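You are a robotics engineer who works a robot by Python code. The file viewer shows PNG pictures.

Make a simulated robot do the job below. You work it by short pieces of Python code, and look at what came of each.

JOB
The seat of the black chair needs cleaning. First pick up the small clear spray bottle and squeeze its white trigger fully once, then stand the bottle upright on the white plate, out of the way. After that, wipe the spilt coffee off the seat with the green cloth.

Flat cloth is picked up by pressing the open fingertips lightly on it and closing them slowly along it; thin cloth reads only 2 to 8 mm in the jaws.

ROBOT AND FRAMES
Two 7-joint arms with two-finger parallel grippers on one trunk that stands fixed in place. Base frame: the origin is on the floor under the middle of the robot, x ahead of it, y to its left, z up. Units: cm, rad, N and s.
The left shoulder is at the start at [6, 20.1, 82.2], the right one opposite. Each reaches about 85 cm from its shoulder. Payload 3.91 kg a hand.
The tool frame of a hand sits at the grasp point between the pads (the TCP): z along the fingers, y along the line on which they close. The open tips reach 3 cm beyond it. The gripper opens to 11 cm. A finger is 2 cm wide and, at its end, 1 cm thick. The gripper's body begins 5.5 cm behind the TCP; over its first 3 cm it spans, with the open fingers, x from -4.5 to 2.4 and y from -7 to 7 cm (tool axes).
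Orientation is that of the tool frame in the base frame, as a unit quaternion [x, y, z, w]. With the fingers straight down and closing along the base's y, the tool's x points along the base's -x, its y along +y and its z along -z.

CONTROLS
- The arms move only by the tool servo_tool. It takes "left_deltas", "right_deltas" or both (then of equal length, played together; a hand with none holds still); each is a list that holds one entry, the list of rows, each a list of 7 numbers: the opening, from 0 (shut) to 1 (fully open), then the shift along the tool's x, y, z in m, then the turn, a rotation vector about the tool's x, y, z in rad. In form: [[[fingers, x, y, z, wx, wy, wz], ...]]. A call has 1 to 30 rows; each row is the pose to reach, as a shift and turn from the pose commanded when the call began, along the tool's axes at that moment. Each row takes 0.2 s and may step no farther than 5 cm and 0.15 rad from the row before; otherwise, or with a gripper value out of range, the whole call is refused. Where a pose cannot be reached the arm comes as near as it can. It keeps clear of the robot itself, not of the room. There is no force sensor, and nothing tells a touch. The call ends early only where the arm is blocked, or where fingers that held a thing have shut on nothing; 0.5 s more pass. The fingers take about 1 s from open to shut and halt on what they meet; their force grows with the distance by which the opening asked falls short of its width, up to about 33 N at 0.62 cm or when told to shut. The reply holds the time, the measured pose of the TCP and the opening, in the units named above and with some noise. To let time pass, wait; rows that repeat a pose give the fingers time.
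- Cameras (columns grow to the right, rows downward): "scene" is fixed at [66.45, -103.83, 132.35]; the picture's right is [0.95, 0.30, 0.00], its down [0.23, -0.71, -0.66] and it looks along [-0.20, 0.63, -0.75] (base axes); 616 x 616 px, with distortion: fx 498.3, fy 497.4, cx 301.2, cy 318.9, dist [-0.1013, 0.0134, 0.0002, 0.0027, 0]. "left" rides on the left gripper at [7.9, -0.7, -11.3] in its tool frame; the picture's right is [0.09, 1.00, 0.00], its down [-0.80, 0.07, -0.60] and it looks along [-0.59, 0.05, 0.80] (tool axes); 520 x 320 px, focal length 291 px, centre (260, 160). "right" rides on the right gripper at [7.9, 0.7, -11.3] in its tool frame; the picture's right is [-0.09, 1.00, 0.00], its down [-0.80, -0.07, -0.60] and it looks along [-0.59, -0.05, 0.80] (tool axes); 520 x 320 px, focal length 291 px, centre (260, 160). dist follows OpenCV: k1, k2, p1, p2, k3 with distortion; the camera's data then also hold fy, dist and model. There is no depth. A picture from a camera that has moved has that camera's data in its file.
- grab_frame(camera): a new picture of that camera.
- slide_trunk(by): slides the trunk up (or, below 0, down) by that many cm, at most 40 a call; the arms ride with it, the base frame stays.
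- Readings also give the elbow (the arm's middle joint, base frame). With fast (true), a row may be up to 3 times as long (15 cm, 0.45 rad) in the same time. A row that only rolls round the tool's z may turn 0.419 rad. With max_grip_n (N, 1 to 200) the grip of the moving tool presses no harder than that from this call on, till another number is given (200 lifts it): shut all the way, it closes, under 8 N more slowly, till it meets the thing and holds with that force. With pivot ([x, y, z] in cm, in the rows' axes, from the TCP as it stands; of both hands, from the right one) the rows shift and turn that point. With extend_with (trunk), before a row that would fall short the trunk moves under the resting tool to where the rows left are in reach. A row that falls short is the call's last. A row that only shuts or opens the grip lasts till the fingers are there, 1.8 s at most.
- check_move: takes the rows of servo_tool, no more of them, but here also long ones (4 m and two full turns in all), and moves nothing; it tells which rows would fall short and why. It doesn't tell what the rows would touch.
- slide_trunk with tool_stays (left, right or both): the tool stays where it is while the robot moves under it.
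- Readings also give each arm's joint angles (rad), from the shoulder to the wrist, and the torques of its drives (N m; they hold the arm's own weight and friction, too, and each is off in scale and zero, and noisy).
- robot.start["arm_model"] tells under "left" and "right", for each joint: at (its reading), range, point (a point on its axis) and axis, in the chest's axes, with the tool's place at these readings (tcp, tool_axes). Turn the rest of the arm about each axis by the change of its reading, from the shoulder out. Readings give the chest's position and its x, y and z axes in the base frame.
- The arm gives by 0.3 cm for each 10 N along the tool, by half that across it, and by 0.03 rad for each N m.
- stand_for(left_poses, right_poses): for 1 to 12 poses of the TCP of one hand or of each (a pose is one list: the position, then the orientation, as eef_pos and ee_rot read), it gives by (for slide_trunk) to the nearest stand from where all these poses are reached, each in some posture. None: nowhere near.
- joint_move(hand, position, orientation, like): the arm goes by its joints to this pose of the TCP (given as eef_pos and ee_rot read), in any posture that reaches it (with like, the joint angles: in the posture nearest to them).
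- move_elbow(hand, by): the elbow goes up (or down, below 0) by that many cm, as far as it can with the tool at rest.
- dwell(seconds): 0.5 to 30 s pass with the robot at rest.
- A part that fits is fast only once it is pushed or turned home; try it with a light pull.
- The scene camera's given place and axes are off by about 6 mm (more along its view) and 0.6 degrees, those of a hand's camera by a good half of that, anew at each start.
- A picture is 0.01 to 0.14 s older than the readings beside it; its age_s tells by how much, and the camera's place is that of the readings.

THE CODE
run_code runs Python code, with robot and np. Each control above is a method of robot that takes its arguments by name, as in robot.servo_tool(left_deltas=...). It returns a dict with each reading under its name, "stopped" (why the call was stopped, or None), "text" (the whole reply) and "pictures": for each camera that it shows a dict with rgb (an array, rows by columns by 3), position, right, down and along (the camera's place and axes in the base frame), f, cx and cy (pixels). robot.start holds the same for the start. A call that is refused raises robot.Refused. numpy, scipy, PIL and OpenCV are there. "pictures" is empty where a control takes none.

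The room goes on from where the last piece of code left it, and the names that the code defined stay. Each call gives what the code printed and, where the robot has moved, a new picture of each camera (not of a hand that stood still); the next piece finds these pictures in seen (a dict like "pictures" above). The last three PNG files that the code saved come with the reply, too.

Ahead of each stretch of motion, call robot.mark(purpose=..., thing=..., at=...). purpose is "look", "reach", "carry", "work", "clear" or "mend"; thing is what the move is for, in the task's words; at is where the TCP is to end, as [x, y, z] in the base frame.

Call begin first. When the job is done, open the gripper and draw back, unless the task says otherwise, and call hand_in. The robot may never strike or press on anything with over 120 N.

Request:
begin()

```text
The code runs in /workdir/runs/start0.
time: 0.0
left_eef_pos: [48.82, 16.86, 79.2]
left_ee_rot: [0.0, 1.0, 0.0, -0.002]
left_opening: 11.0
left_joint angles: [-0.222, 0.492, -0.014, 1.559, -0.363, 1.189, 0.361]
left_joint torques: [-4.34, -12.29, 2.33, -4.88, 0.06, -0.16, -0.02]
left_elbow: [21.73, 27.51, 111.55]
right_eef_pos: [43.05, -28.94, 74.62]
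right_ee_rot: [0.0, 1.0, 0.0, -0.001]
right_opening: 11.0
right_joint angles: [-0.04, 0.328, -0.175, 1.812, -0.351, 0.99, 0.068]
right_joint torques: [-4.24, -9.16, 1.99, -5.2, 0.0, 0.04, 0.02]
right_elbow: [17.04, -30.5, 112.43]
trunk travel left (down, up): [-26.6, 32.4]
chest position: [0.19, 0.03, 82.21]
chest axes: [[1.0, 0.0, -0.0019], [0.0, 1.0, 0.0003], [0.0019, -0.0003, 1.0]]
at 0 s; pictures: scene, right, left
```

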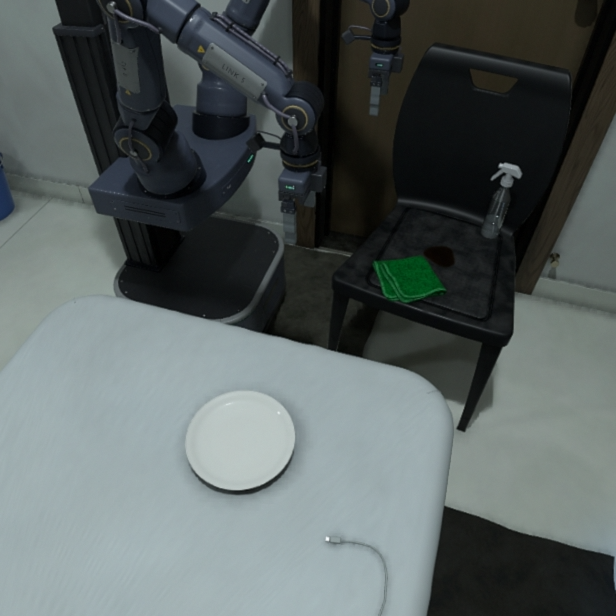

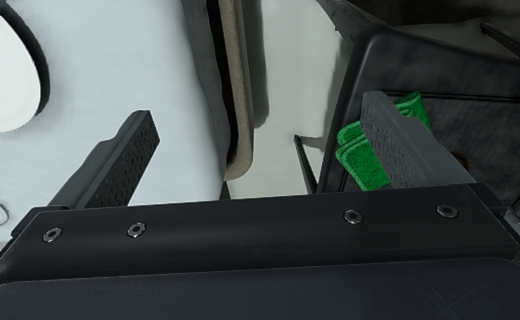

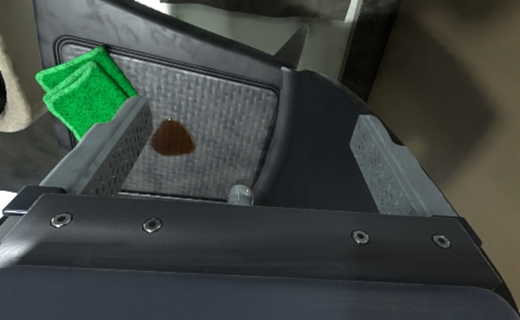

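```python
from PIL import Image
import cv2
S=robot.start
for k,v in S.items():
    if k not in('pictures','text'): print(k,v)
for k,p in S['pictures'].items():
    print(k,{a:b for a,b in p.items() if a!='rgb'})
def crop(p,box,s,name):
    im=Image.fromarray(p['rgb'] if isinstance(p,dict) else p).crop(box)
    im=im.resize((int(im.width*s),int(im.height*s)),Image.BICUBIC); im.save(name)
crop(S['pictures']['scene'],(450,140,560,260),8,'a.png')
crop(S['pictures']['scene'],(320,160,540,380),4,'b.png')
crop(S['pictures']['left'],(0,0,360,260),3,'c.png')
```

```text
stopped None
time 0.0
left_eef_pos [48.82, 16.86, 79.2]
left_ee_rot [0.0, 1.0, 0.0, -0.002]
left_opening 11.0
left_joint angles [-0.222, 0.492, -0.014, 1.559, -0.363, 1.189, 0.361]
left_joint torques [-4.34, -12.29, 2.33, -4.88, 0.06, -0.16, -0.02]
left_elbow [21.73, 27.51, 111.55]
right_eef_pos [43.05, -28.94, 74.62]
right_ee_rot [0.0, 1.0, 0.0, -0.001]
right_opening 11.0
right_joint angles [-0.04, 0.328, -0.175, 1.812, -0.351, 0.99, 0.068]
right_joint torques [-4.24, -9.16, 1.99, -5.2, 0.0, 0.04, 0.02]
right_elbow [17.04, -30.5, 112.43]
trunk travel left (down, up) [-26.6, 32.4]
chest position [0.19, 0.03, 82.21]
chest axes [[1.0, 0.0, -0.0019], [0.0, 1.0, 0.0003], [0.0019, -0.0003, 1.0]]
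arm_model {'left': {'at': [-0.22131, 0.49131, -0.01449, 1.5591, -0.3625, 1.18927, 0.36111], 'range': [[-2.25147, 2.25147], [-1.46608, 2.05949], [-2.56563, 2.56563], [0.03491, 2.6529], [-2.86234, 2.86234], [-2.00713, 2.00713], [-3.00197, 3.00197]], 'point': [[5.87, 14.64, -15.09], [5.85, 20.16, 0.03], [10.5, 22.24, 8.79], [21.35, 27.1, 29.25], [30.03, 23.83, 25.56], [48.47, 16.87, 17.71], [48.49, 16.87, 10.71]], 'axis': [[-0.0018, 0.3432, 0.9393], [0.2201, 0.9164, -0.3344], [-0.4587, -0.2053, -0.8646], [0.2076, 0.9213, -0.3289], [-0.8693, 0.3279, 0.3698], [0.3532, 0.9356, 0.0007], [-0.0028, 0.0003, 1.0]], 'slides': [False, False, False, False, False, False, False], 'tcp': [48.53, 16.86, -2.79], 'tool_axes': [[-1.0, -0.0001, -0.0028], [-0.0001, 1.0, -0.0003], [0.0028, -0.0003, -1.0]]}, 'right': {'at': [-0.03979, 0.32865, -0.17418, 1.8113, -0.35064, 0.98995, 0.06737], 'range': [[-2.25147, 2.25147], [-1.46608, 2.05949], [-2.56563, 2.56563], [0.03491, 2.6529], [-2.86234, 2.86234], [-2.00713, 2.00713], [-3.00197, 3.00197]], 'point': [[5.87, -14.6, -15.08], [5.85, -20.12, 0.04], [9.1, -23.28, 9.11], [16.69, -30.67, 30.26], [25.03, -30.11, 24.81], [42.76, -28.92, 13.21], [42.78, -28.92, 6.21]], 'axis': [[0.0018, 0.3426, -0.9395], [-0.0405, 0.9387, 0.3423], [0.3209, -0.3122, 0.8942], [0.124, 0.9498, 0.2871], [0.8356, 0.0561, -0.5465], [-0.0673, 0.9977, -0.0005], [0.0027, -0.0003, -1.0]], 'slides': [False, False, False, False, False, False, False], 'tcp': [42.82, -28.93, -7.29], 'tool_axes': [[-1.0, 0.0, -0.0027], [0.0, 1.0, -0.0003], [0.0027, -0.0003, -1.0]]}}
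scene {'position': array([  66.45, -103.83,  132.35]), 'right': array([0.9528, 0.3038, 0.    ]), 'down': array([ 0.228 , -0.715 , -0.6609]), 'along': array([-0.2008,  0.6297, -0.7505]), 'f': 498.3, 'cx': 301.2, 'cy': 318.9, 'fy': 497.4, 'dist': array([-0.1013,  0.0134,  0.0002,  0.0027,  0.    ]), 'model': 'radial', 'age_s': 0.057}
right {'position': array([ 35.33, -28.27,  85.8 ]), 'right': array([8.720e-02, 9.962e-01, 2.000e-04]), 'down': array([ 0.802 , -0.0703,  0.5932]), 'along': array([ 0.591 , -0.0515, -0.805 ]), 'f': 291.2, 'cx': 260.0, 'cy': 160.0, 'age_s': 0.043}
left {'position': array([41.  , 16.24, 90.43]), 'right': array([-8.87e-02,  9.96e-01, -2.00e-04]), 'down': array([0.801 , 0.0715, 0.5942]), 'along': array([ 0.5919,  0.0525, -0.8043]), 'f': 291.2, 'cx': 260.0, 'cy': 160.0, 'age_s': 0.028}
at 0 s; pictures: a.png, b.png, c.png
```

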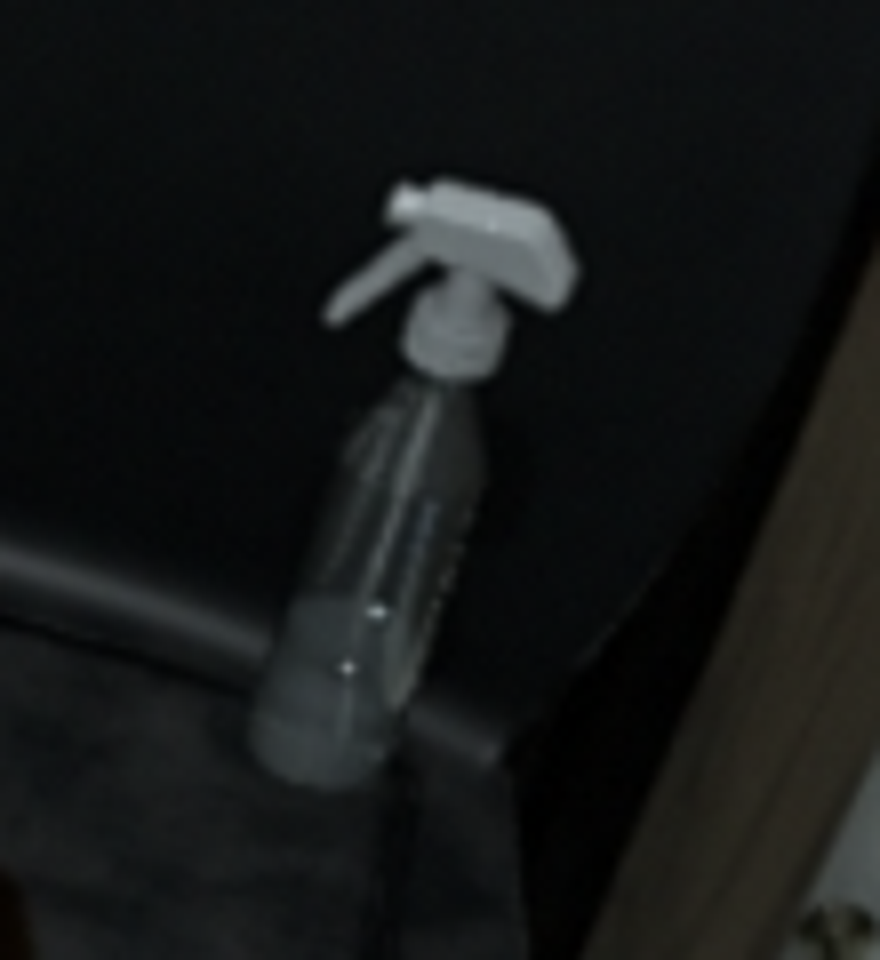

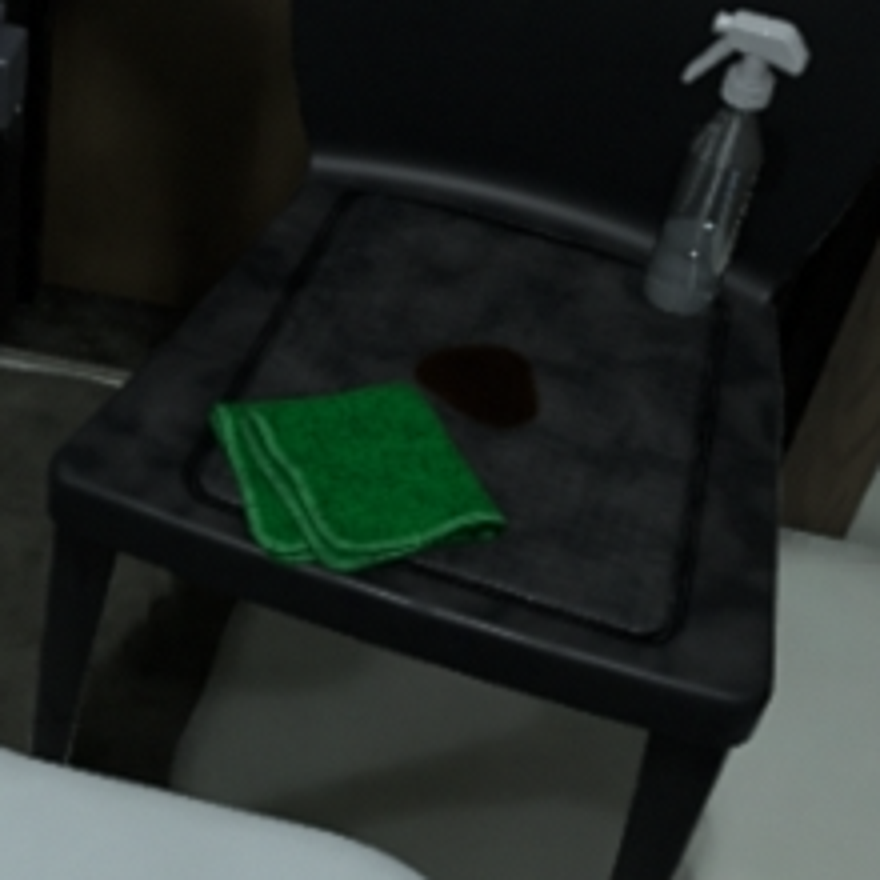

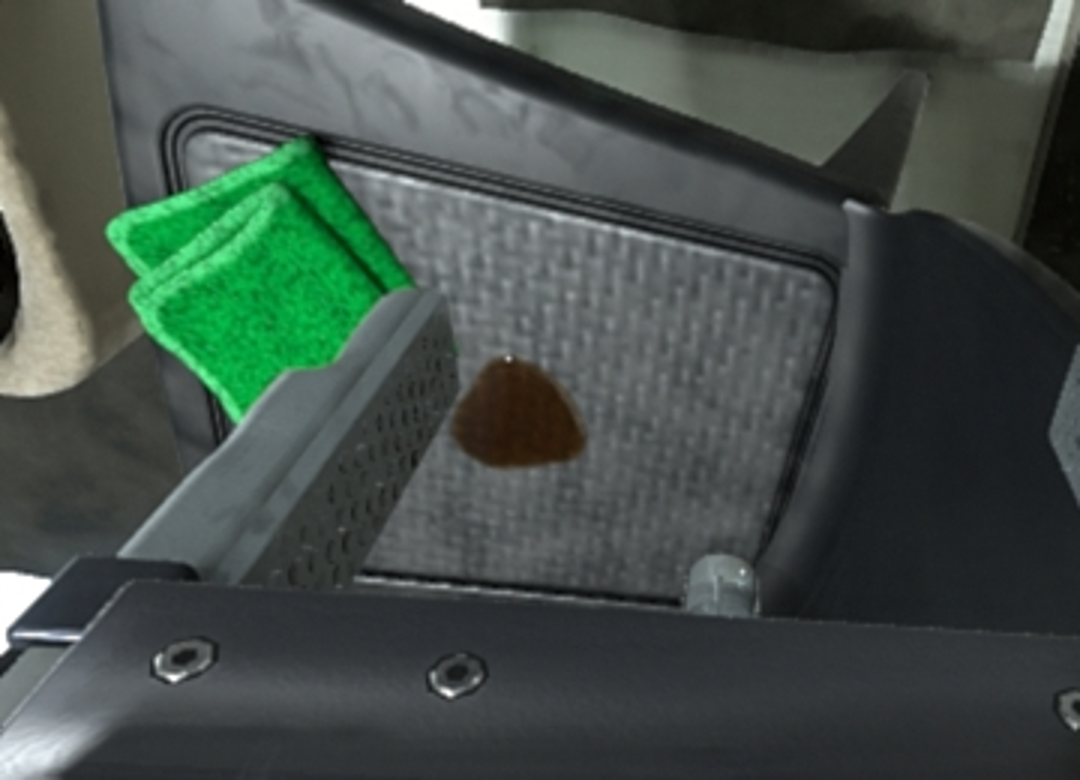

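```python
from scipy.spatial.transform import Rotation as Ro
def ray(p,u,v):
    if 'dist' in p:
        K=np.array([[p['f'],0,p['cx']],[0,p['fy'],p['cy']],[0,0,1]])
        x,y=cv2.undistortPoints(np.array([[[u,v]]],float),K,np.array(p['dist'],float))[0,0]
    else: x,y=(u-p['cx'])/p['f'],(v-p['cy'])/p['f']
    d=p['along']+x*p['right']+y*p['down']; return np.array(p['position'],float),d/np.linalg.norm(d)
def proj(p,X):
    X=np.atleast_2d(X).astype(float)-p['position']; c=np.stack([X@p['right'],X@p['down'],X@p['along']],1)
    K=np.array([[p['f'],0,p['cx']],[0,p.get('fy',p['f']),p['cy']],[0,0,1]])
    return cv2.projectPoints(c,np.zeros(3),np.zeros(3),K,np.array(p.get('dist',np.zeros(5)),float))[0][:,0]
def tri(*rs):
    A=np.zeros((3,3));b=np.zeros(3)
    for o,d in rs:
        M=np.eye(3)-np.outer(d,d);A+=M;b+=M@o
    X=np.linalg.solve(A,b)
    return X.round(2),[round(float(np.linalg.norm(np.cross(X-o,d))),2) for o,d in rs]
def onz(p,u,v,z):
    o,d=ray(p,u,v);return (o+d*(z-o[2])/d[2]).round(2)
P=S['pictures'];sc,L,R=P['scene'],P['left'],P['right']
b=lambda x,y:(320+x/4-.5,160+y/4-.5)
a=lambda x,y:(450+x/8-.5,140+y/8-.5)
c=lambda x,y:(x/3-.5,y/3-.5)
print('stain',tri(ray(sc,*b(482,383)),ray(L,*c(520,418))))
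print('cloth c1',tri(ray(sc,*b(215,408)),ray(L,*c(308,140))))
print('cloth c2',tri(ray(sc,*b(275,555)),ray(L,*c(110,228))))
print('cloth c3',tri(ray(sc,*b(335,563)),ray(L,*c(132,295))))
print('bottle base',tri(ray(sc,*a(318,745)),ray(L,*c(722,585))))
crop(sc,(160,370,320,510),6,'a.png')
crop(R,(0,0,520,220),2.5,'b.png')
im=(255*(sc['rgb']/255.)**0.5).astype(np.uint8)
crop(im,(300,0,616,450),2.5,'c.png')
```

```text
stain (array([71.33,  2.67, 44.57]), [0.01, 0.01])
cloth c1 (array([55.07, -6.18, 45.39]), [0.13, 0.13])
cloth c2 (array([ 61.04, -17.85,  45.04]), [0.16, 0.16])
cloth c3 (array([ 64.68, -17.76,  45.41]), [0.13, 0.13])
bottle base (array([83.46, 15.8 , 45.4 ]), [0.04, 0.04])
at 0 s; pictures: a.png, b.png, c.png
```

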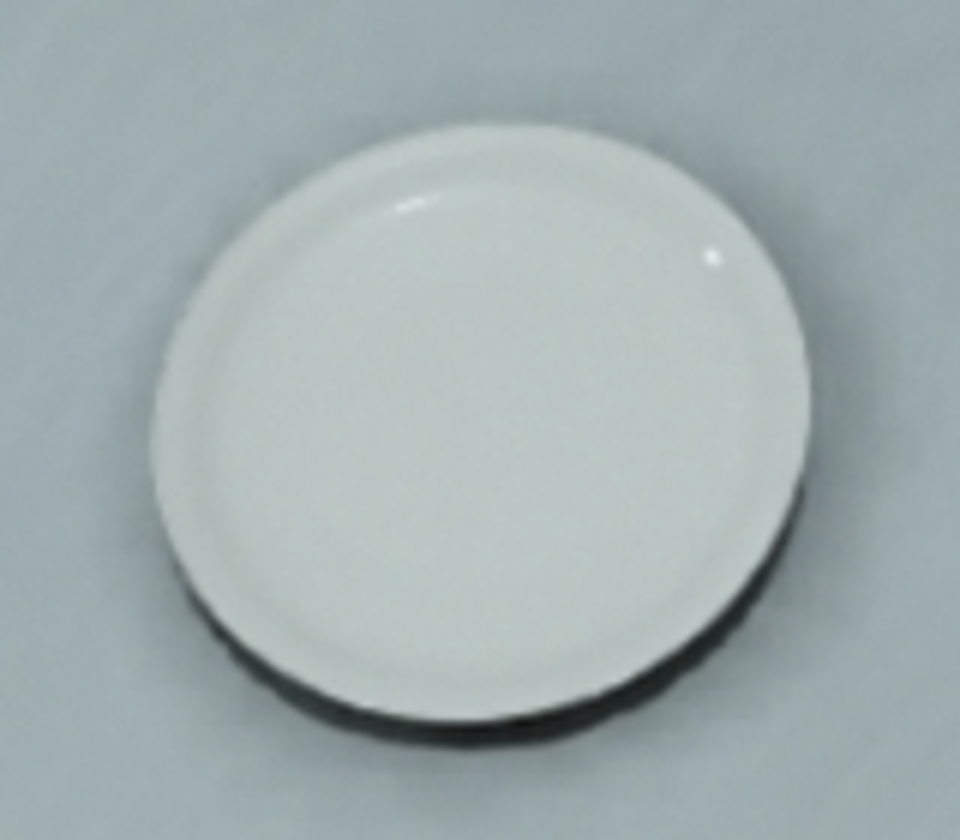

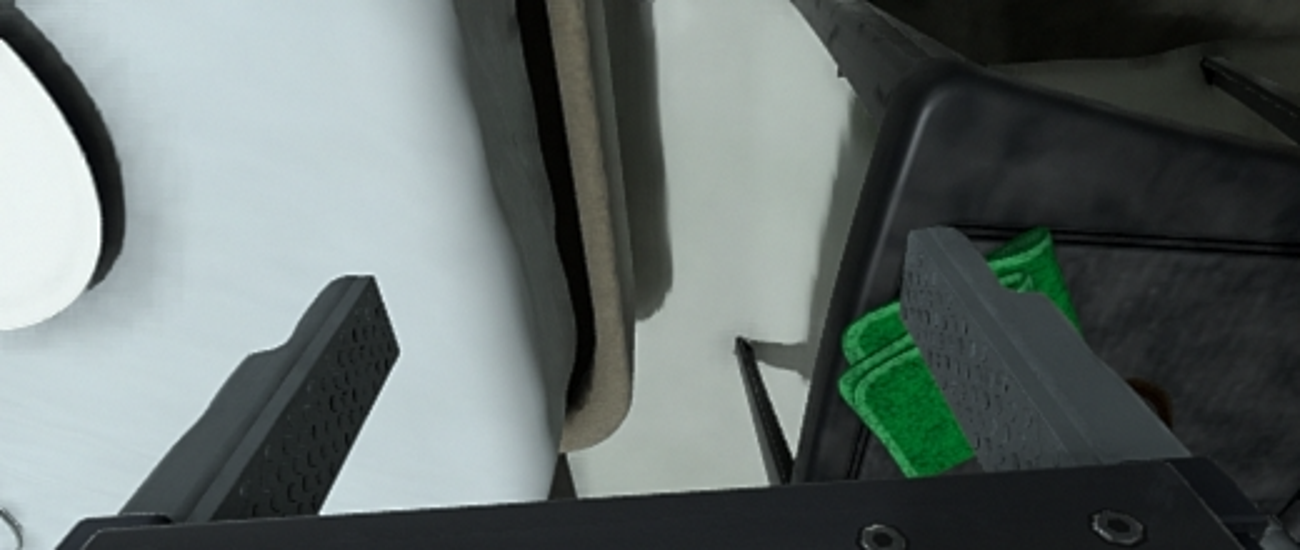

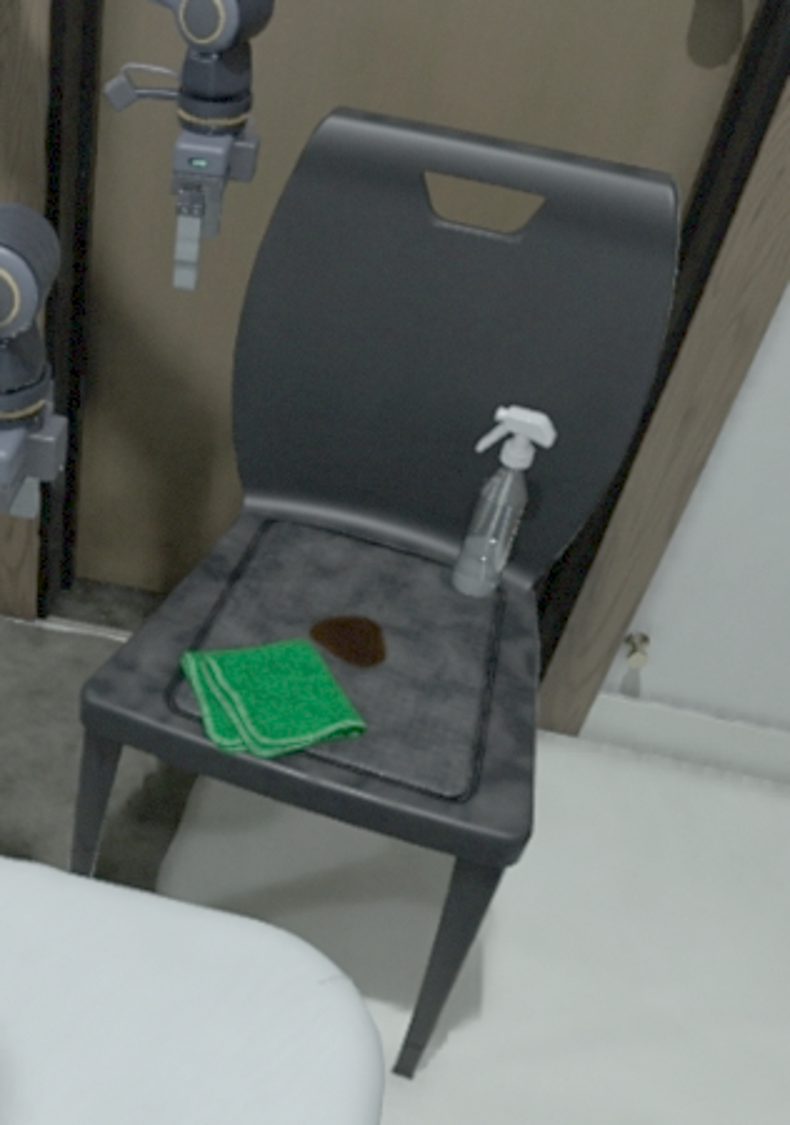

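```python
from scipy.optimize import least_squares
fr=[robot.grab_frame(camera='scene') for i in range(8)]
print(fr[0].keys())
avg=np.mean([f['pictures']['scene']['rgb'] for f in fr],0)
sc0=dict(sc); sc0['rgb']=avg.astype(np.uint8)
im=(255*(avg/255.)**0.6).astype(np.uint8)
crop(im,(470,150,540,250),10,'a.png')
ps=[(152,440),(172,330),(260,210),(380,143),(500,122),(620,143),(720,200),(790,300),(811,400),(790,520),(700,640),(580,705),(460,720),(330,690),(220,620),(170,535)]
ps=[(160+x/6-.5,370+y/6-.5) for x,y in ps]
pr=[(2,42),(40,85),(75,145),(97,200),(101,240),(90,282),(55,315),(10,329)]
pr=[(x/2.5-.5,y/2.5-.5) for x,y in pr]
def res(q):
    return [np.linalg.norm((lambda o,d:o+d*(q[2]-o[2])/d[2])(*ray(p,*u))[:2]-q[:2])-q[3] for p,us in((sc,ps),(R,pr)) for u in us]
r=least_squares(res,[50,-65,55,10]);print(r.x,np.round(r.fun,2))
def ony(p,u,v,y):
    o,d=ray(p,u,v);return (o+d*(y-o[1])/d[1]).round(2)
for n,pt in dict(nozzle=(395,203),trigtip=(330,318),trigroot=(425,240),cap=(457,335),neck=(465,285),back=(572,270),backlow=(555,305),top=(490,200),shoulder=(415,465),base=(318,745)).items():
    print(n,ony(sc,*a(*pt),15.8))
cc=lambda x,y:(300+x/2.5-.5,y/2.5-.5)
for pt in [(85,690),(525,840),(245,505),(535,590),(390,535)]: print(onz(sc,*cc(*pt),45))
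for y in (25,30,35):
  print([ony(sc,*cc(*pt),y) for pt in [(335,110),(675,175),(235,370)]])
```

```text
dict_keys(['stopped', 'text', 'taken', 'pictures'])
[ 42.78686134 -66.08942019  51.11145822  10.03831338] [-0.03  0.07  0.11  0.04  0.02 -0.06 -0.06 -0.17 -0.15  0.01  0.11  0.1
 -0.02 -0.15  0.01 -0.05 -0.09 -0.01 -0.08  0.07  0.12  0.15  0.06 -0.02]
nozzle [80.29 15.8  66.32]
trigtip [79.43 15.8  61.9 ]
trigroot [81.52 15.8  65.24]
cap [83.4  15.8  62.14]
neck [83.14 15.8  63.95]
back [86.12 15.8  65.15]
backlow [85.99 15.8  63.84]
top [83.04 15.8  67.01]
shoulder [83.47 15.8  57.14]
base [83.44 15.8  45.37]
[ 46.41 -14.08  45.  ]
[ 90.3  -20.84  45.  ]
[56.2  22.68 45.  ]
[90.22 17.26 45.  ]
[73.44 22.23 45.  ]
[array([58.41, 25.  , 89.95]), array([90.31, 25.  , 88.66]), array([52.45, 25.  , 60.93])]
[array([58.1, 30. , 88.3]), array([91.24, 30.  , 86.97]), array([51.9 , 30.  , 58.16])]
[array([57.78, 35.  , 86.65]), array([92.16, 35.  , 85.27]), array([51.36, 35.  , 55.39])]
at 0 s; pictures: a.png
```

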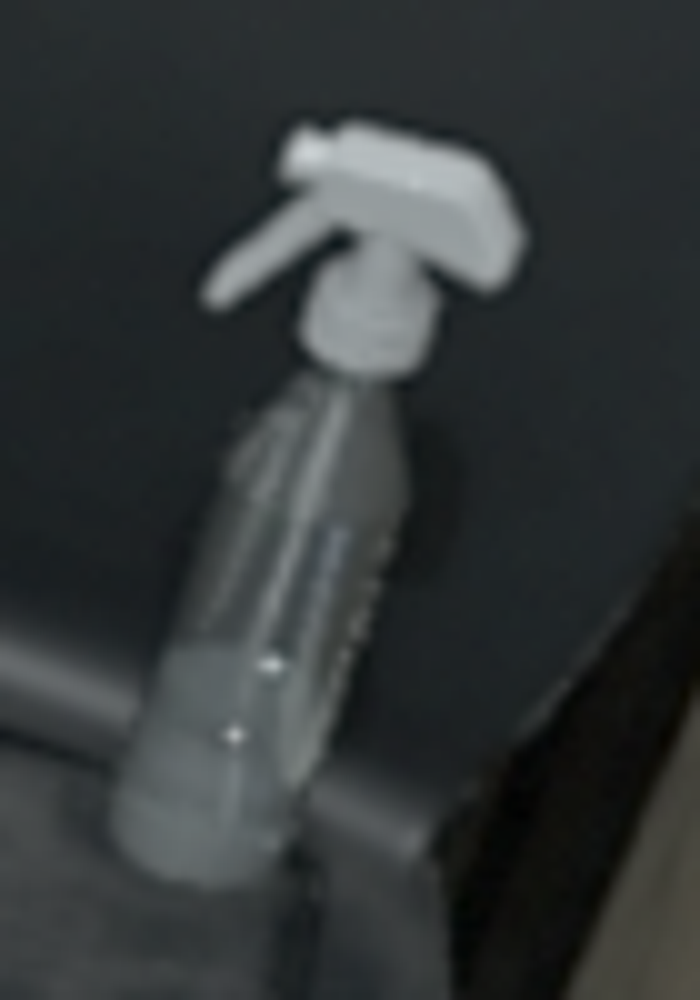

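```python
from PIL import ImageDraw
def pose(r,h): return np.array(r[h+'_eef_pos'],float),Ro.from_quat(r[h+'_ee_rot'])
def overlay(p,box,s,name,pts=(),lines=(),g=0.6,img=None):
    rgb=p['rgb'] if img is None else img
    im=Image.fromarray((255*(rgb/255.)**g).astype(np.uint8)).crop(box); im=im.resize((int(im.width*s),int(im.height*s)),Image.BICUBIC)
    d=ImageDraw.Draw(im); f=lambda X:[((u+.5-box[0])*s,(v+.5-box[1])*s) for u,v in proj(p,X)]
    if len(pts):
        for x,y in f(np.array(pts)): d.ellipse((x-2,y-2,x+2,y+2),fill='red')
    for l in lines: d.line(f(np.array(l)),fill='yellow')
    im.save(name)
pl,Rl=pose(S,'left');pr_,Rr=pose(S,'right')
grid=[[x,0,z] for x in (-4.5,0,2.4,8,11) for z in (3,0,-5.5,-8.5,-11.3,-14,-20.5)]
overlay(sc0,(330,0,420,125),8,'a.png',pl+Rl.apply(grid),[pl+Rl.apply([[-1,-6.5,3],[1,-6.5,3],[1,-5.5,3],[-1,-5.5,3]])])
overlay(sc0,(240,100,340,255),7,'b.png',pr_+Rr.apply(grid),[pr_+Rr.apply([[-1,-6.5,3],[1,-6.5,3],[1,-5.5,3],[-1,-5.5,3]])])
```

```text
at 0 s; pictures: a.png, b.png
```

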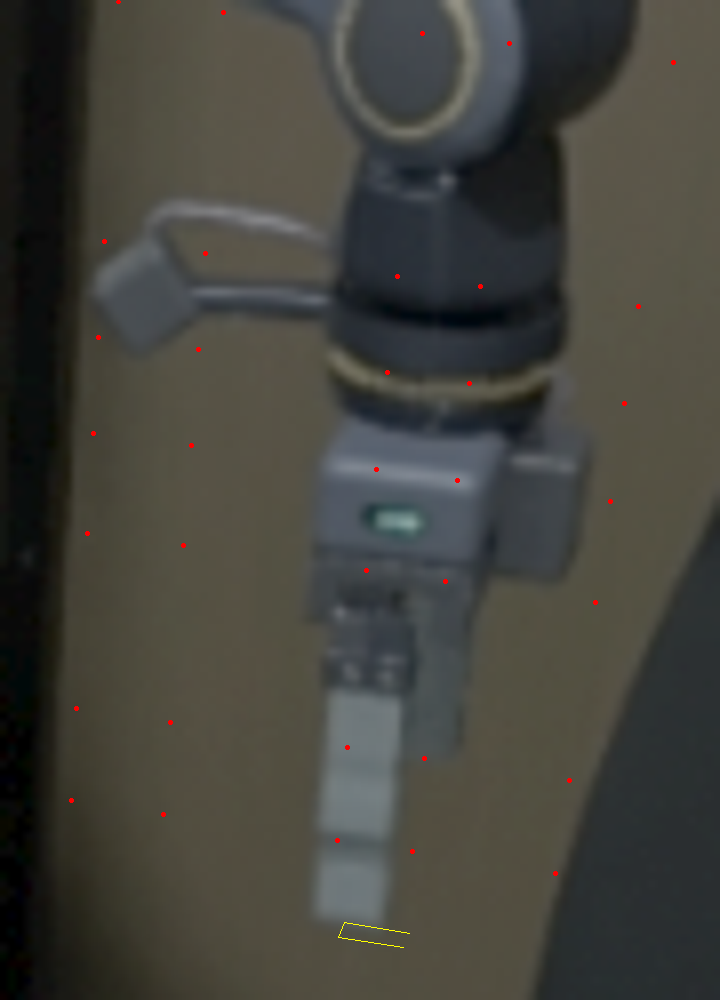

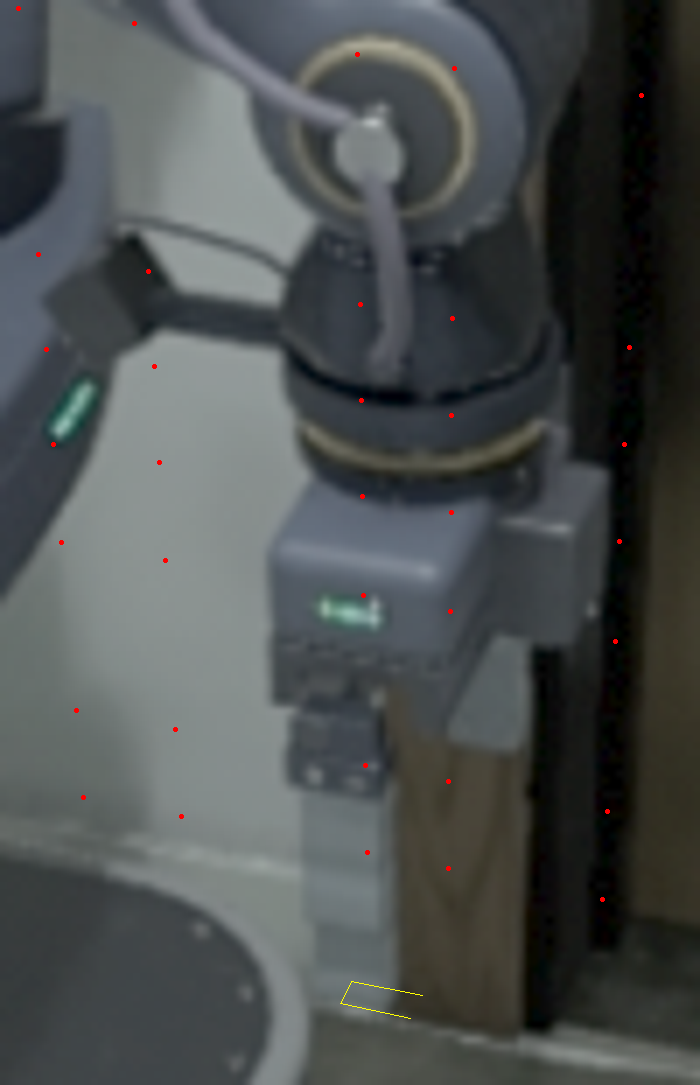

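```python
from scipy.interpolate import CubicSpline, PchipInterpolator
from scipy.spatial.transform import RotationSpline, Slerp
AM=S['arm_model']
def ori(yaw,pitch,roll=0):
    # fingers point to azimuth yaw, pitch below horizontal; camera underneath
    y,p=np.radians([yaw,pitch]); z=np.array([np.cos(y)*np.cos(p),np.sin(y)*np.cos(p),-np.sin(p)]); yy=np.array([-np.sin(y),np.cos(y),0])
    return Ro.from_matrix(np.stack([np.cross(yy,z),yy,z],1))*Ro.from_rotvec([0,0,np.radians(roll)])
def fk(h,q,cz=82.21):
    m=AM[h];Rm=np.eye(3);t=np.zeros(3);pts=[]
    for i in range(7):
        p=np.array(m['point'][i]);pts.append(Rm@p+t)
        Ri=Ro.from_rotvec(np.array(m['axis'][i])*(q[i]-m['at'][i])).as_matrix()
        t=Rm@(p-Ri@p)+t;Rm=Rm@Ri
    o=np.array([.19,.03,cz])
    return Rm@np.array(m['tcp'])+t+o,Ro.from_matrix(Rm@np.array(m['tool_axes']).T),np.array(pts)+o
def ik(h,p,Rt,q0,cz):
    rg=np.array(AM[h]['range']);q0=np.array(q0)
    def f(q):
        a,b,_=fk(h,q,cz);return np.r_[a-p,30*(b*Rt.inv()).as_rotvec(),.2*(q-q0)]
    r=least_squares(f,q0,bounds=(rg[:,0],rg[:,1]));return r.x,np.linalg.norm(r.fun[:6])
st=S
def make(h,wps,n,grip,r=None):
    r=r or st; p0,R0=pose(r,h)
    ps=np.array([p0]+[w[0] for w in wps],float);Rs=Ro.concatenate([R0]+[w[1] for w in wps])
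    seg=np.hypot(np.linalg.norm(np.diff(ps,axis=0),axis=1),25*(Rs[1:]*Rs[:-1].inv()).magnitude())+1e-3
    s=np.r_[0,np.cumsum(seg)]/seg.sum()
    t=np.arange(1,n+1)/n; u=.5-.5*np.cos(np.pi*t); u=.75*u+.25*t
    u=np.clip(u,0,1)
    pp=PchipInterpolator(s,ps)(u)
    rv=PchipInterpolator(s,(R0.inv()*Rs).as_rotvec())(u)
    g=np.full(n,grip) if np.isscalar(grip) else np.interp(t,np.linspace(0,1,len(grip)),grip)
    rows=np.c_[g,R0.inv().apply(pp-p0)/100,rv]
    RR=R0*Ro.from_rotvec(rv)
    return rows,pp,RR
def steps(rows):
    a=np.vstack([np.zeros(7),rows]);Q=Ro.from_rotvec(a[:,4:])
    return round(np.linalg.norm(np.diff(a[:,1:4],axis=0),axis=1).max()*100,2),round((Q[1:]*Q[:-1].inv()).magnitude().max(),3)
def show(r):
    print('stopped',r['stopped'],'t',r['time'],'chest',r.get('chest position'))
    for h in('left','right'):
        if h+'_eef_pos' in r: print(h,r[h+'_eef_pos'],r[h+'_ee_rot'],'open',r[h+'_opening'],'\n  q',r[h+'_joint angles'],'\n  tq',r[h+'_joint torques'],'elbow',r[h+'_elbow'])
def upd(r):
    global st
    st={**st,**r};show(r);return r
def go(n,left=None,right=None,check=False,**kw):
    args={}
    for h,a in(('left',left),('right',right)):
        if a is not None:
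            rows=make(h,a[0],n,a[1])[0];print(h,'steps',steps(rows));args[h+'_deltas']=[rows.tolist()]
    if check: print(robot.check_move(**args)['text']);return
    return upd(robot.servo_tool(**args,**kw))
# chair back's near edge
edge=np.array([cc(*p) for p in [(245,500),(238,470),(233,410),(234,360),(245,290),(270,220),(300,160),(330,113)]])
tt=np.linspace(0,7,300);E=np.c_[np.interp(tt,range(8),edge[:,0]),np.interp(tt,range(8),edge[:,1])]
for pt in [(915,210),(970,228),(1020,258),(1075,305)]:
    print(min((tri(ray(sc,*e),ray(L,*c(*pt))) for e in E),key=lambda z:z[1][0]))
for cz in (82.2,70.2):
    q=S['left_joint angles']
    for p,Rt in [((64,8.5,61),ori(20,22)),((83,15.5,55.6),ori(22,15)),((52,-8,66),ori(-75,15)),((55,-12,72),ori(-45,10)),((66,-8,47),ori(-20,58)),((75,3,47),ori(-20,58))]:
        q,e=ik('left',np.array(p),Rt,q,cz);print(cz,p,q.round(2),round(e,2),fk('left',q,cz)[2][3].round(0))
    q=S['right_joint angles']
    for p,Rt in [((52,-8,60),ori(80,30)),((55,-12,60),ori(45,45)),((43,-66,55),ori(-40,30))]:
        q,e=ik('right',np.array(p),Rt,q,cz);print(cz,p,q.round(2),round(e,2),fk('right',q,cz)[2][3].round(0))
```

```text
(array([54.35, 23.64, 50.34]), [0.0, 0.0])
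(array([52.86, 24.83, 56.39]), [0.01, 0.01])
(array([52.2 , 25.7 , 60.87]), [0.01, 0.01])
(array([52.06, 26.53, 64.89]), [0.0, 0.0])
82.2 (64, 8.5, 61) [-0.19  1.26  0.15  1.57 -2.37  1.18  2.47] 0.01 [38. 18. 94.]
82.2 (83, 15.5, 55.6) [-0.04  1.76  0.11  0.43 -2.35  0.7   2.1 ] 0.01 [39. 17. 77.]
82.2 (52, -8, 66) [ 0.54  1.42  0.94  1.69 -2.86 -0.17  1.17] 0.0 [35. 38. 81.]
82.2 (55, -12, 72) [ 0.53  2.    1.51  1.83 -2.86  0.75  0.71] 0.02 [33. 30. 64.]
82.2 (66, -8, 47) [ 0.17  2.06  1.55  0.92 -2.5   1.05  0.6 ] 0.0 [35. 19. 66.]
82.2 (75, 3, 47) [ 0.15  1.96  1.69  0.51 -2.27  0.88  0.13] 0.0 [37. 20. 69.]
82.2 (52, -8, 60) [ 0.84  1.33  0.97  1.62 -0.44  0.58 -1.45] 0.01 [ 28. -46.  82.]
82.2 (55, -12, 60) [ 0.46  0.94  0.45  1.84 -0.04 -0.04 -1.12] 0.0 [ 30. -38.  97.]
82.2 (43, -66, 55) [ 1.39  0.98  0.55  1.61 -0.18 -0.59 -0.63] 0.0 [ 11. -53.  90.]
70.2 (64, 8.5, 61) [-0.28  0.97  0.16  1.65 -2.16  1.1   2.28] 0.01 [33. 20. 91.]
70.2 (83, 15.5, 55.6) [-0.11  1.43  0.08  0.74 -2.22  0.75  2.03] 0.0 [39. 18. 76.]
70.2 (52, -8, 66) [ 0.44  1.09  0.97  1.74 -2.69 -0.21  1.33] 0.0 [33. 37. 81.]
70.2 (55, -12, 72) [ 0.27  1.16  1.14  1.84 -2.78  0.62  1.58] 0.0 [36. 33. 80.]
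70.2 (66, -8, 47) [ 0.08  1.62  1.14  1.08 -1.99  1.04  0.8 ] 0.01 [40. 22. 68.]
70.2 (75, 3, 47) [ 0.16  1.63  1.24  0.74 -1.83  0.97  0.32] 0.0 [39. 25. 67.]
70.2 (52, -8, 60) [ 0.8   1.06  1.07  1.69 -0.28  0.66 -1.33] 0.0 [ 27. -46.  79.]
70.2 (55, -12, 60) [ 0.39  0.63  0.49  1.86 -0.13  0.19 -0.81] 0.0 [ 24. -37.  93.]
70.2 (43, -66, 55) [ 1.25  0.61  0.38  1.74 -0.13 -0.44 -0.4 ] 0.0 [ 12. -47.  90.]
at 0 s; pictures: none, as the robot has not moved
```

```python
robot.mark(purpose='reach',thing='small clear spray bottle',at=[82.6,15.5,55.6])
upd(robot.slide_trunk(by=-12))
go(14,left=([((64,8.2,62),ori(21,20))],[1,.8]),check=True)
go(22,left=([((64,8.2,62),ori(21,20)),((83,15.5,55.6),ori(22,15))],[1,.8]),check=True)
```

```text
stopped None t 2.0 chest [0.09, 0.08, 70.28]
left [48.77, 16.93, 67.24] [0.0, 1.0, 0.0, -0.002] open 11.0 
  q [-0.222, 0.49, -0.014, 1.559, -0.361, 1.192, 0.361] 
  tq [-3.83, -11.79, 2.11, -4.71, 0.0, -0.24, 0.01] elbow [21.19, 27.09, 99.53]
right [43.04, -28.98, 62.78] [0.0, 1.0, 0.0, -0.001] open 11.0 
  q [-0.044, 0.328, -0.178, 1.808, -0.347, 0.993, 0.065] 
  tq [-3.3, -8.52, 1.94, -5.04, -0.03, -0.08, 0.05] elbow [16.62, -31.01, 100.49]
left steps (np.float64(1.86), np.float64(0.129))
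every row is in reach
left steps (np.float64(3.02), np.float64(0.136))
every row is in reach
at 2 s; pictures: scene, right, left
```

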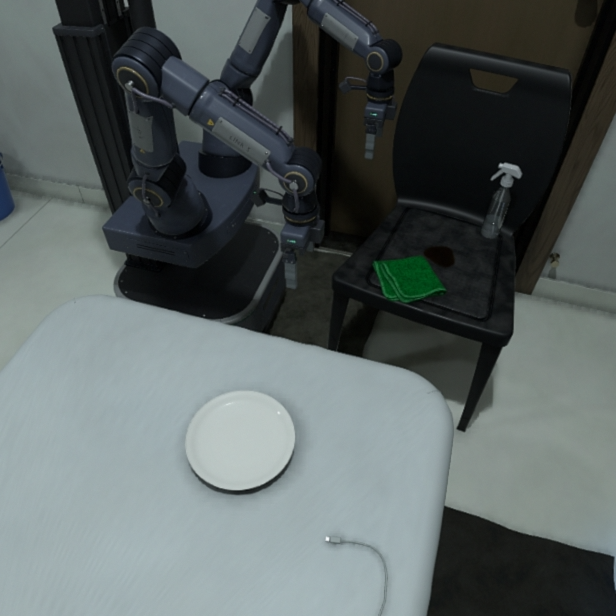

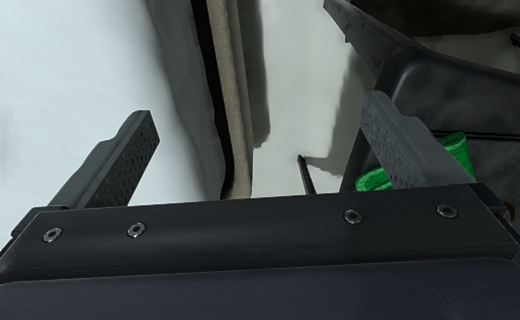

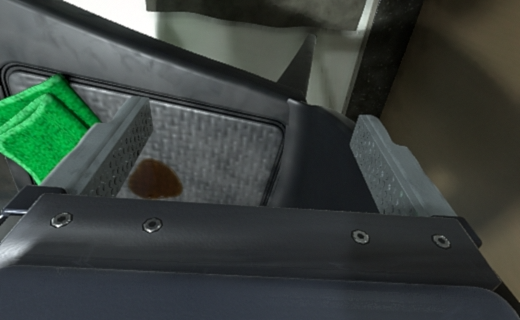

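```python
log=[(S,S['pictures']),(dict(st),dict(seen))]
r=go(14,left=([((68,9.7,60.5),ori(21,17))],[1,.85]))
```

```text
left steps (np.float64(2.19), np.float64(0.134))
stopped None t 6.1 chest [0.1, 0.03, 70.26]
left [67.99, 9.62, 60.59] [-0.146, 0.79, 0.111, 0.584] open 9.29 
  q [-0.922, 1.335, -0.955, 1.52, -1.85, 0.426, 2.777] 
  tq [-5.25, -16.97, -4.73, -3.1, -0.13, 0.73, -0.01] elbow [25.79, -2.14, 86.55]
right [43.21, -29.07, 62.76] [0.0, 1.0, 0.001, -0.001] open 11.0 
  q [-0.044, 0.33, -0.178, 1.808, -0.349, 0.993, 0.065] 
  tq [-3.99, -8.93, 1.74, -5.32, -0.04, 0.03, -0.02] elbow [16.62, -31.01, 100.49]
at 6 s; pictures: scene, left
```

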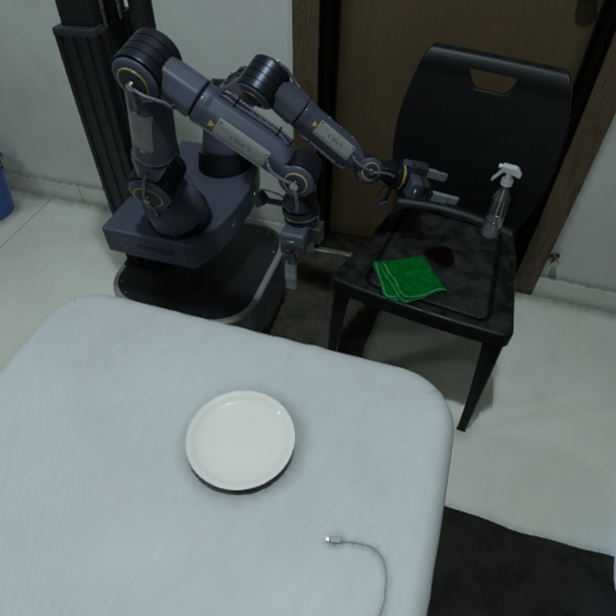

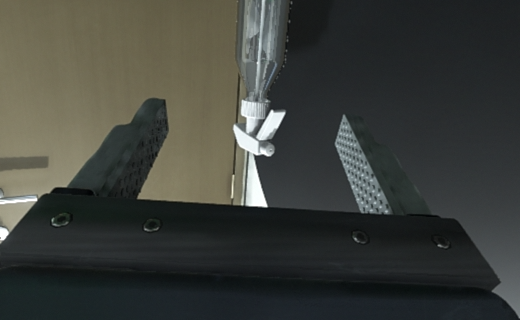

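```python
def gavg(cam,n=6):
    fs=[robot.grab_frame(camera=cam)['pictures'][cam] for i in range(n)]
    p=dict(fs[0]);p['rgb']=np.mean([f['rgb'] for f in fs],0).astype(np.uint8)
    for k in('position','right','down','along'): p[k]=np.mean([f[k] for f in fs],0)
    return p
L1=gavg('left');sc1=gavg('scene');log.append((dict(st),dict(left=L1,scene=sc1)))
crop(L1,(200,0,320,170),6,'a.png')
p,Rt=pose(st,'left');o=st['left_opening']/2
tips=lambda p,Rt,o:[p+Rt.apply([[-1,s*o,3],[1,s*o,3],[1,s*(o+1),3],[-1,s*(o+1),3],[-1,s*o,3]]) for s in(1,-1)]
overlay(sc1,(370,140,540,250),6,'b.png',[],tips(p,Rt,o))
overlay(L1,(100,60,420,220),3,'c.png',[],tips(p,Rt,o),g=1)
```

```text
at 6 s; pictures: a.png, b.png, c.png
```

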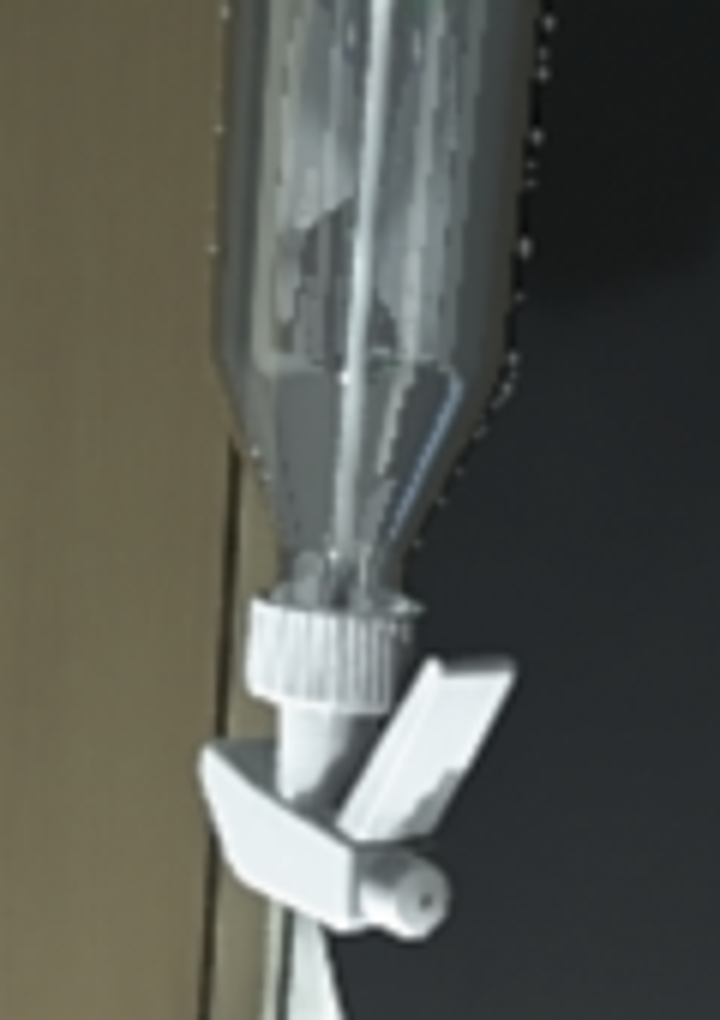

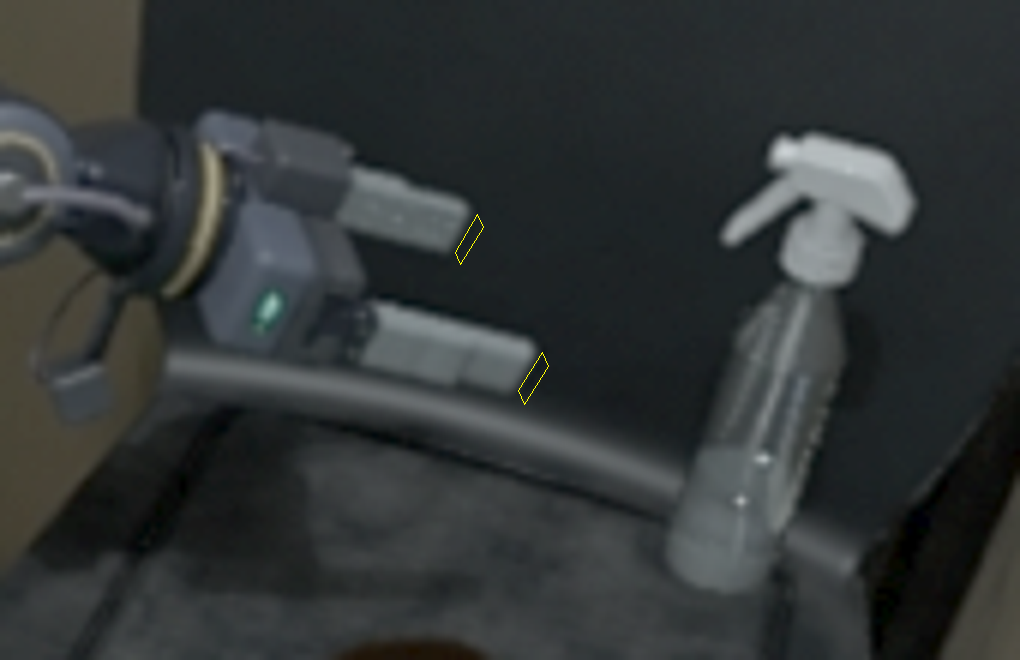

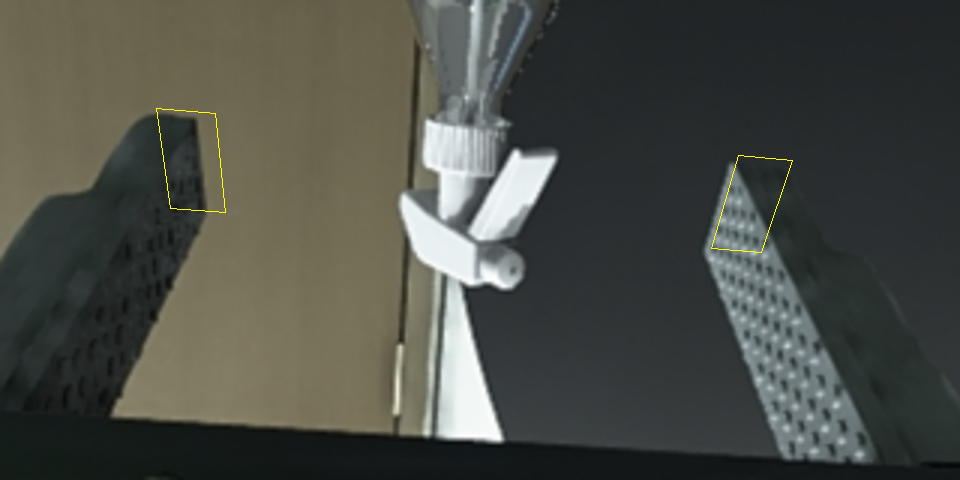

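```python
CAL={k:np.zeros(6) for k in('scene','left','right')}
def cor(p,cam,cal=None):
    d=(cal or CAL)[cam];M=np.stack([p['right'],p['down'],p['along']],1);M2=M@Ro.from_rotvec(d[3:]).as_matrix()
    q=dict(p);q['position']=p['position']+M@d[:3];q['right'],q['down'],q['along']=M2.T;return q
px=lambda box,s:(lambda x,y:(box[0]+x/s-.5,box[1]+y/s-.5))
known=[] # cam,pic,X,uv,sigma
f=px((330,0),8);known+=[('scene',sc,pl+Rl.apply([1,-6.5,3]),f(314,914),.6),('scene',sc,pl+Rl.apply([-1,-6.5,3]),f(383,925),.6)]
f=px((240,100),7);known+=[('scene',sc,pr_+Rr.apply([0,-6.5,3]),f(354,1000),1.2)]
p,Rt=pose(st,'left');o=st['left_opening']/2
f=px((370,140),6);known+=[('scene',sc,p+Rt.apply([-1,-o-1,3]),f(535,352),.6),('scene',sc,p+Rt.apply([1,-o-1,3]),f(512,393),.6),('scene',sc,p+Rt.apply([1,o,3]),f(447,253),.6),('scene',sc,p+Rt.apply([-1,o,3]),f(470,213),.6)]
f=px((100,60),3);known+=[('left',L1,p+Rt.apply(X),f(*u),1.) for X,u in[([1,-o,3],(196,118)),([-1,-o,3],(205,213)),([1,o,3],(731,161)),([-1,o,3],(704,253))]]
l1=px((200,0),6);s1=px((470,150),10);rr=px((0,0),2.5)
ties=dict(stain=[('scene',sc,b(482,383),1),('left',L,c(520,418),1.5)],
 c1=[('scene',sc,b(213,408),1),('left',L,c(308,140),1.5),('right',R,rr(1046,229),1.5)],
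 c2=[('scene',sc,b(275,557),1.2),('left',L,c(108,228),1.5),('right',R,rr(843,335),2)],
 c3=[('scene',sc,b(335,565),1.2),('left',L,c(130,295),1.5),('right',R,rr(839,383),2)],
 foot=[('scene',sc,cc(403,1075),1),('right',R,rr(742,342),1.5)],
 nozzle=[('scene',sc,s1(290,152),.6),('left',L1,l1(427,901),1)],
 trig=[('scene',sc,s1(210,297),.6),('left',L1,l1(473,664),1)],
 cap=[('scene',sc,s1(370,318),.6),('left',L1,l1(332,655),1)])
def bundle():
    names=list(ties);X0=[tri(*[ray(p,*u) for _,p,u,_ in ties[n]])[0] for n in names]
    sig=np.r_[.5,.5,.9,[.008]*3,[.25]*3,[.005]*3,[.25]*3,[.005]*3]
    def f(x):
        cal=dict(scene=x[:6],left=x[6:12],right=x[12:18]);out=[x[:18]/sig]
        for cam,p,X,u,s in known: out.append((proj(cor(p,cam,cal),X)[0]-u)/s)
        for i,n in enumerate(names):
            for cam,p,u,s in ties[n]: out.append((proj(cor(p,cam,cal),x[18+3*i:21+3*i])[0]-u)/s)
        return np.concatenate(out)
    r=least_squares(f,np.r_[np.zeros(18),np.ravel(X0)],x_scale=np.r_[sig,np.ones(3*len(names))],loss='soft_l1')
    CAL.update(scene=r.x[:6],left=r.x[6:12],right=r.x[12:18])
    print({k:v.round(3).tolist() for k,v in CAL.items()},'rms',np.sqrt(np.mean(r.fun**2)).round(2),'max',abs(r.fun).max().round(1))
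    out={n:r.x[18+3*i:21+3*i] for i,n in enumerate(names)}
    for n in out: print(n,out[n].round(2))
    return out
X=bundle()
for n in('nozzle','trig'):
    d=X[n]-X['cap'];print(n,np.degrees(np.arctan2(d[1],d[0])),np.hypot(*d[:2]),d[2])
Lc=cor(L1,'left')
def onplane(p,uv,X0,nn):
    o,d=ray(p,*uv);return o+d*((X0-o)@nn)/(d@nn)
nn=X['cap']-Lc['position'];nn[2]=0
for A,B in[((222,20),(545,20)),((213,350),(512,360)),((247,650),(415,660)),((280,740),(378,740)),((252,600),(420,608)),((247,690),(410,700))]:
    u,v=onplane(Lc,l1(*A),X['cap'],nn),onplane(Lc,l1(*B),X['cap'],nn);print(((u+v)/2).round(2),np.linalg.norm(u-v).round(2))
scc=cor(sc0,'scene')
th=np.linspace(0,2*np.pi,30)
circ=lambda c,r,z:np.c_[c[0]+r*np.cos(th),c[1]+r*np.sin(th),np.full(30,z)]
overlay(scc,(470,150,540,250),10,'a.png',[X['nozzle'],X['trig']],[circ(X['cap'],2.4,44.3),circ(X['cap'],2.4,56.5)])
```

```text
{'scene': [0.111, 0.059, 0.641, -0.002, 0.004, 0.003], 'left': [0.184, -0.148, 0.316, -0.003, 0.003, -0.004], 'right': [0.034, 0.133, 0.017, -0.003, 0.001, 0.002]} rms 0.46 max 1.3
stain [71.95  2.91 43.82]
c1 [55.44 -6.02 44.63]
c2 [ 61.54 -17.85  44.52]
c3 [ 65.23 -17.8   44.83]
foot [ 90.55 -20.12  -1.06]
nozzle [81.07 17.05 64.96]
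trig [80.12 16.9  60.78]
cap [84.07 16.21 61.4 ]
nozzle 164.41164531846124 3.112550202705369 3.5641717941238014
trig 170.1422824534059 4.007631102746596 -0.6137088728470772
[84.05 16.26 51.68] 4.94
[84.02 16.34 56.53] 4.85
[84.07 16.21 61.42] 2.89
[84.04 16.29 62.9 ] 1.71
[84.06 16.23 60.55] 2.86
[84.06 16.22 62.11] 2.82
at 6 s; pictures: a.png
```

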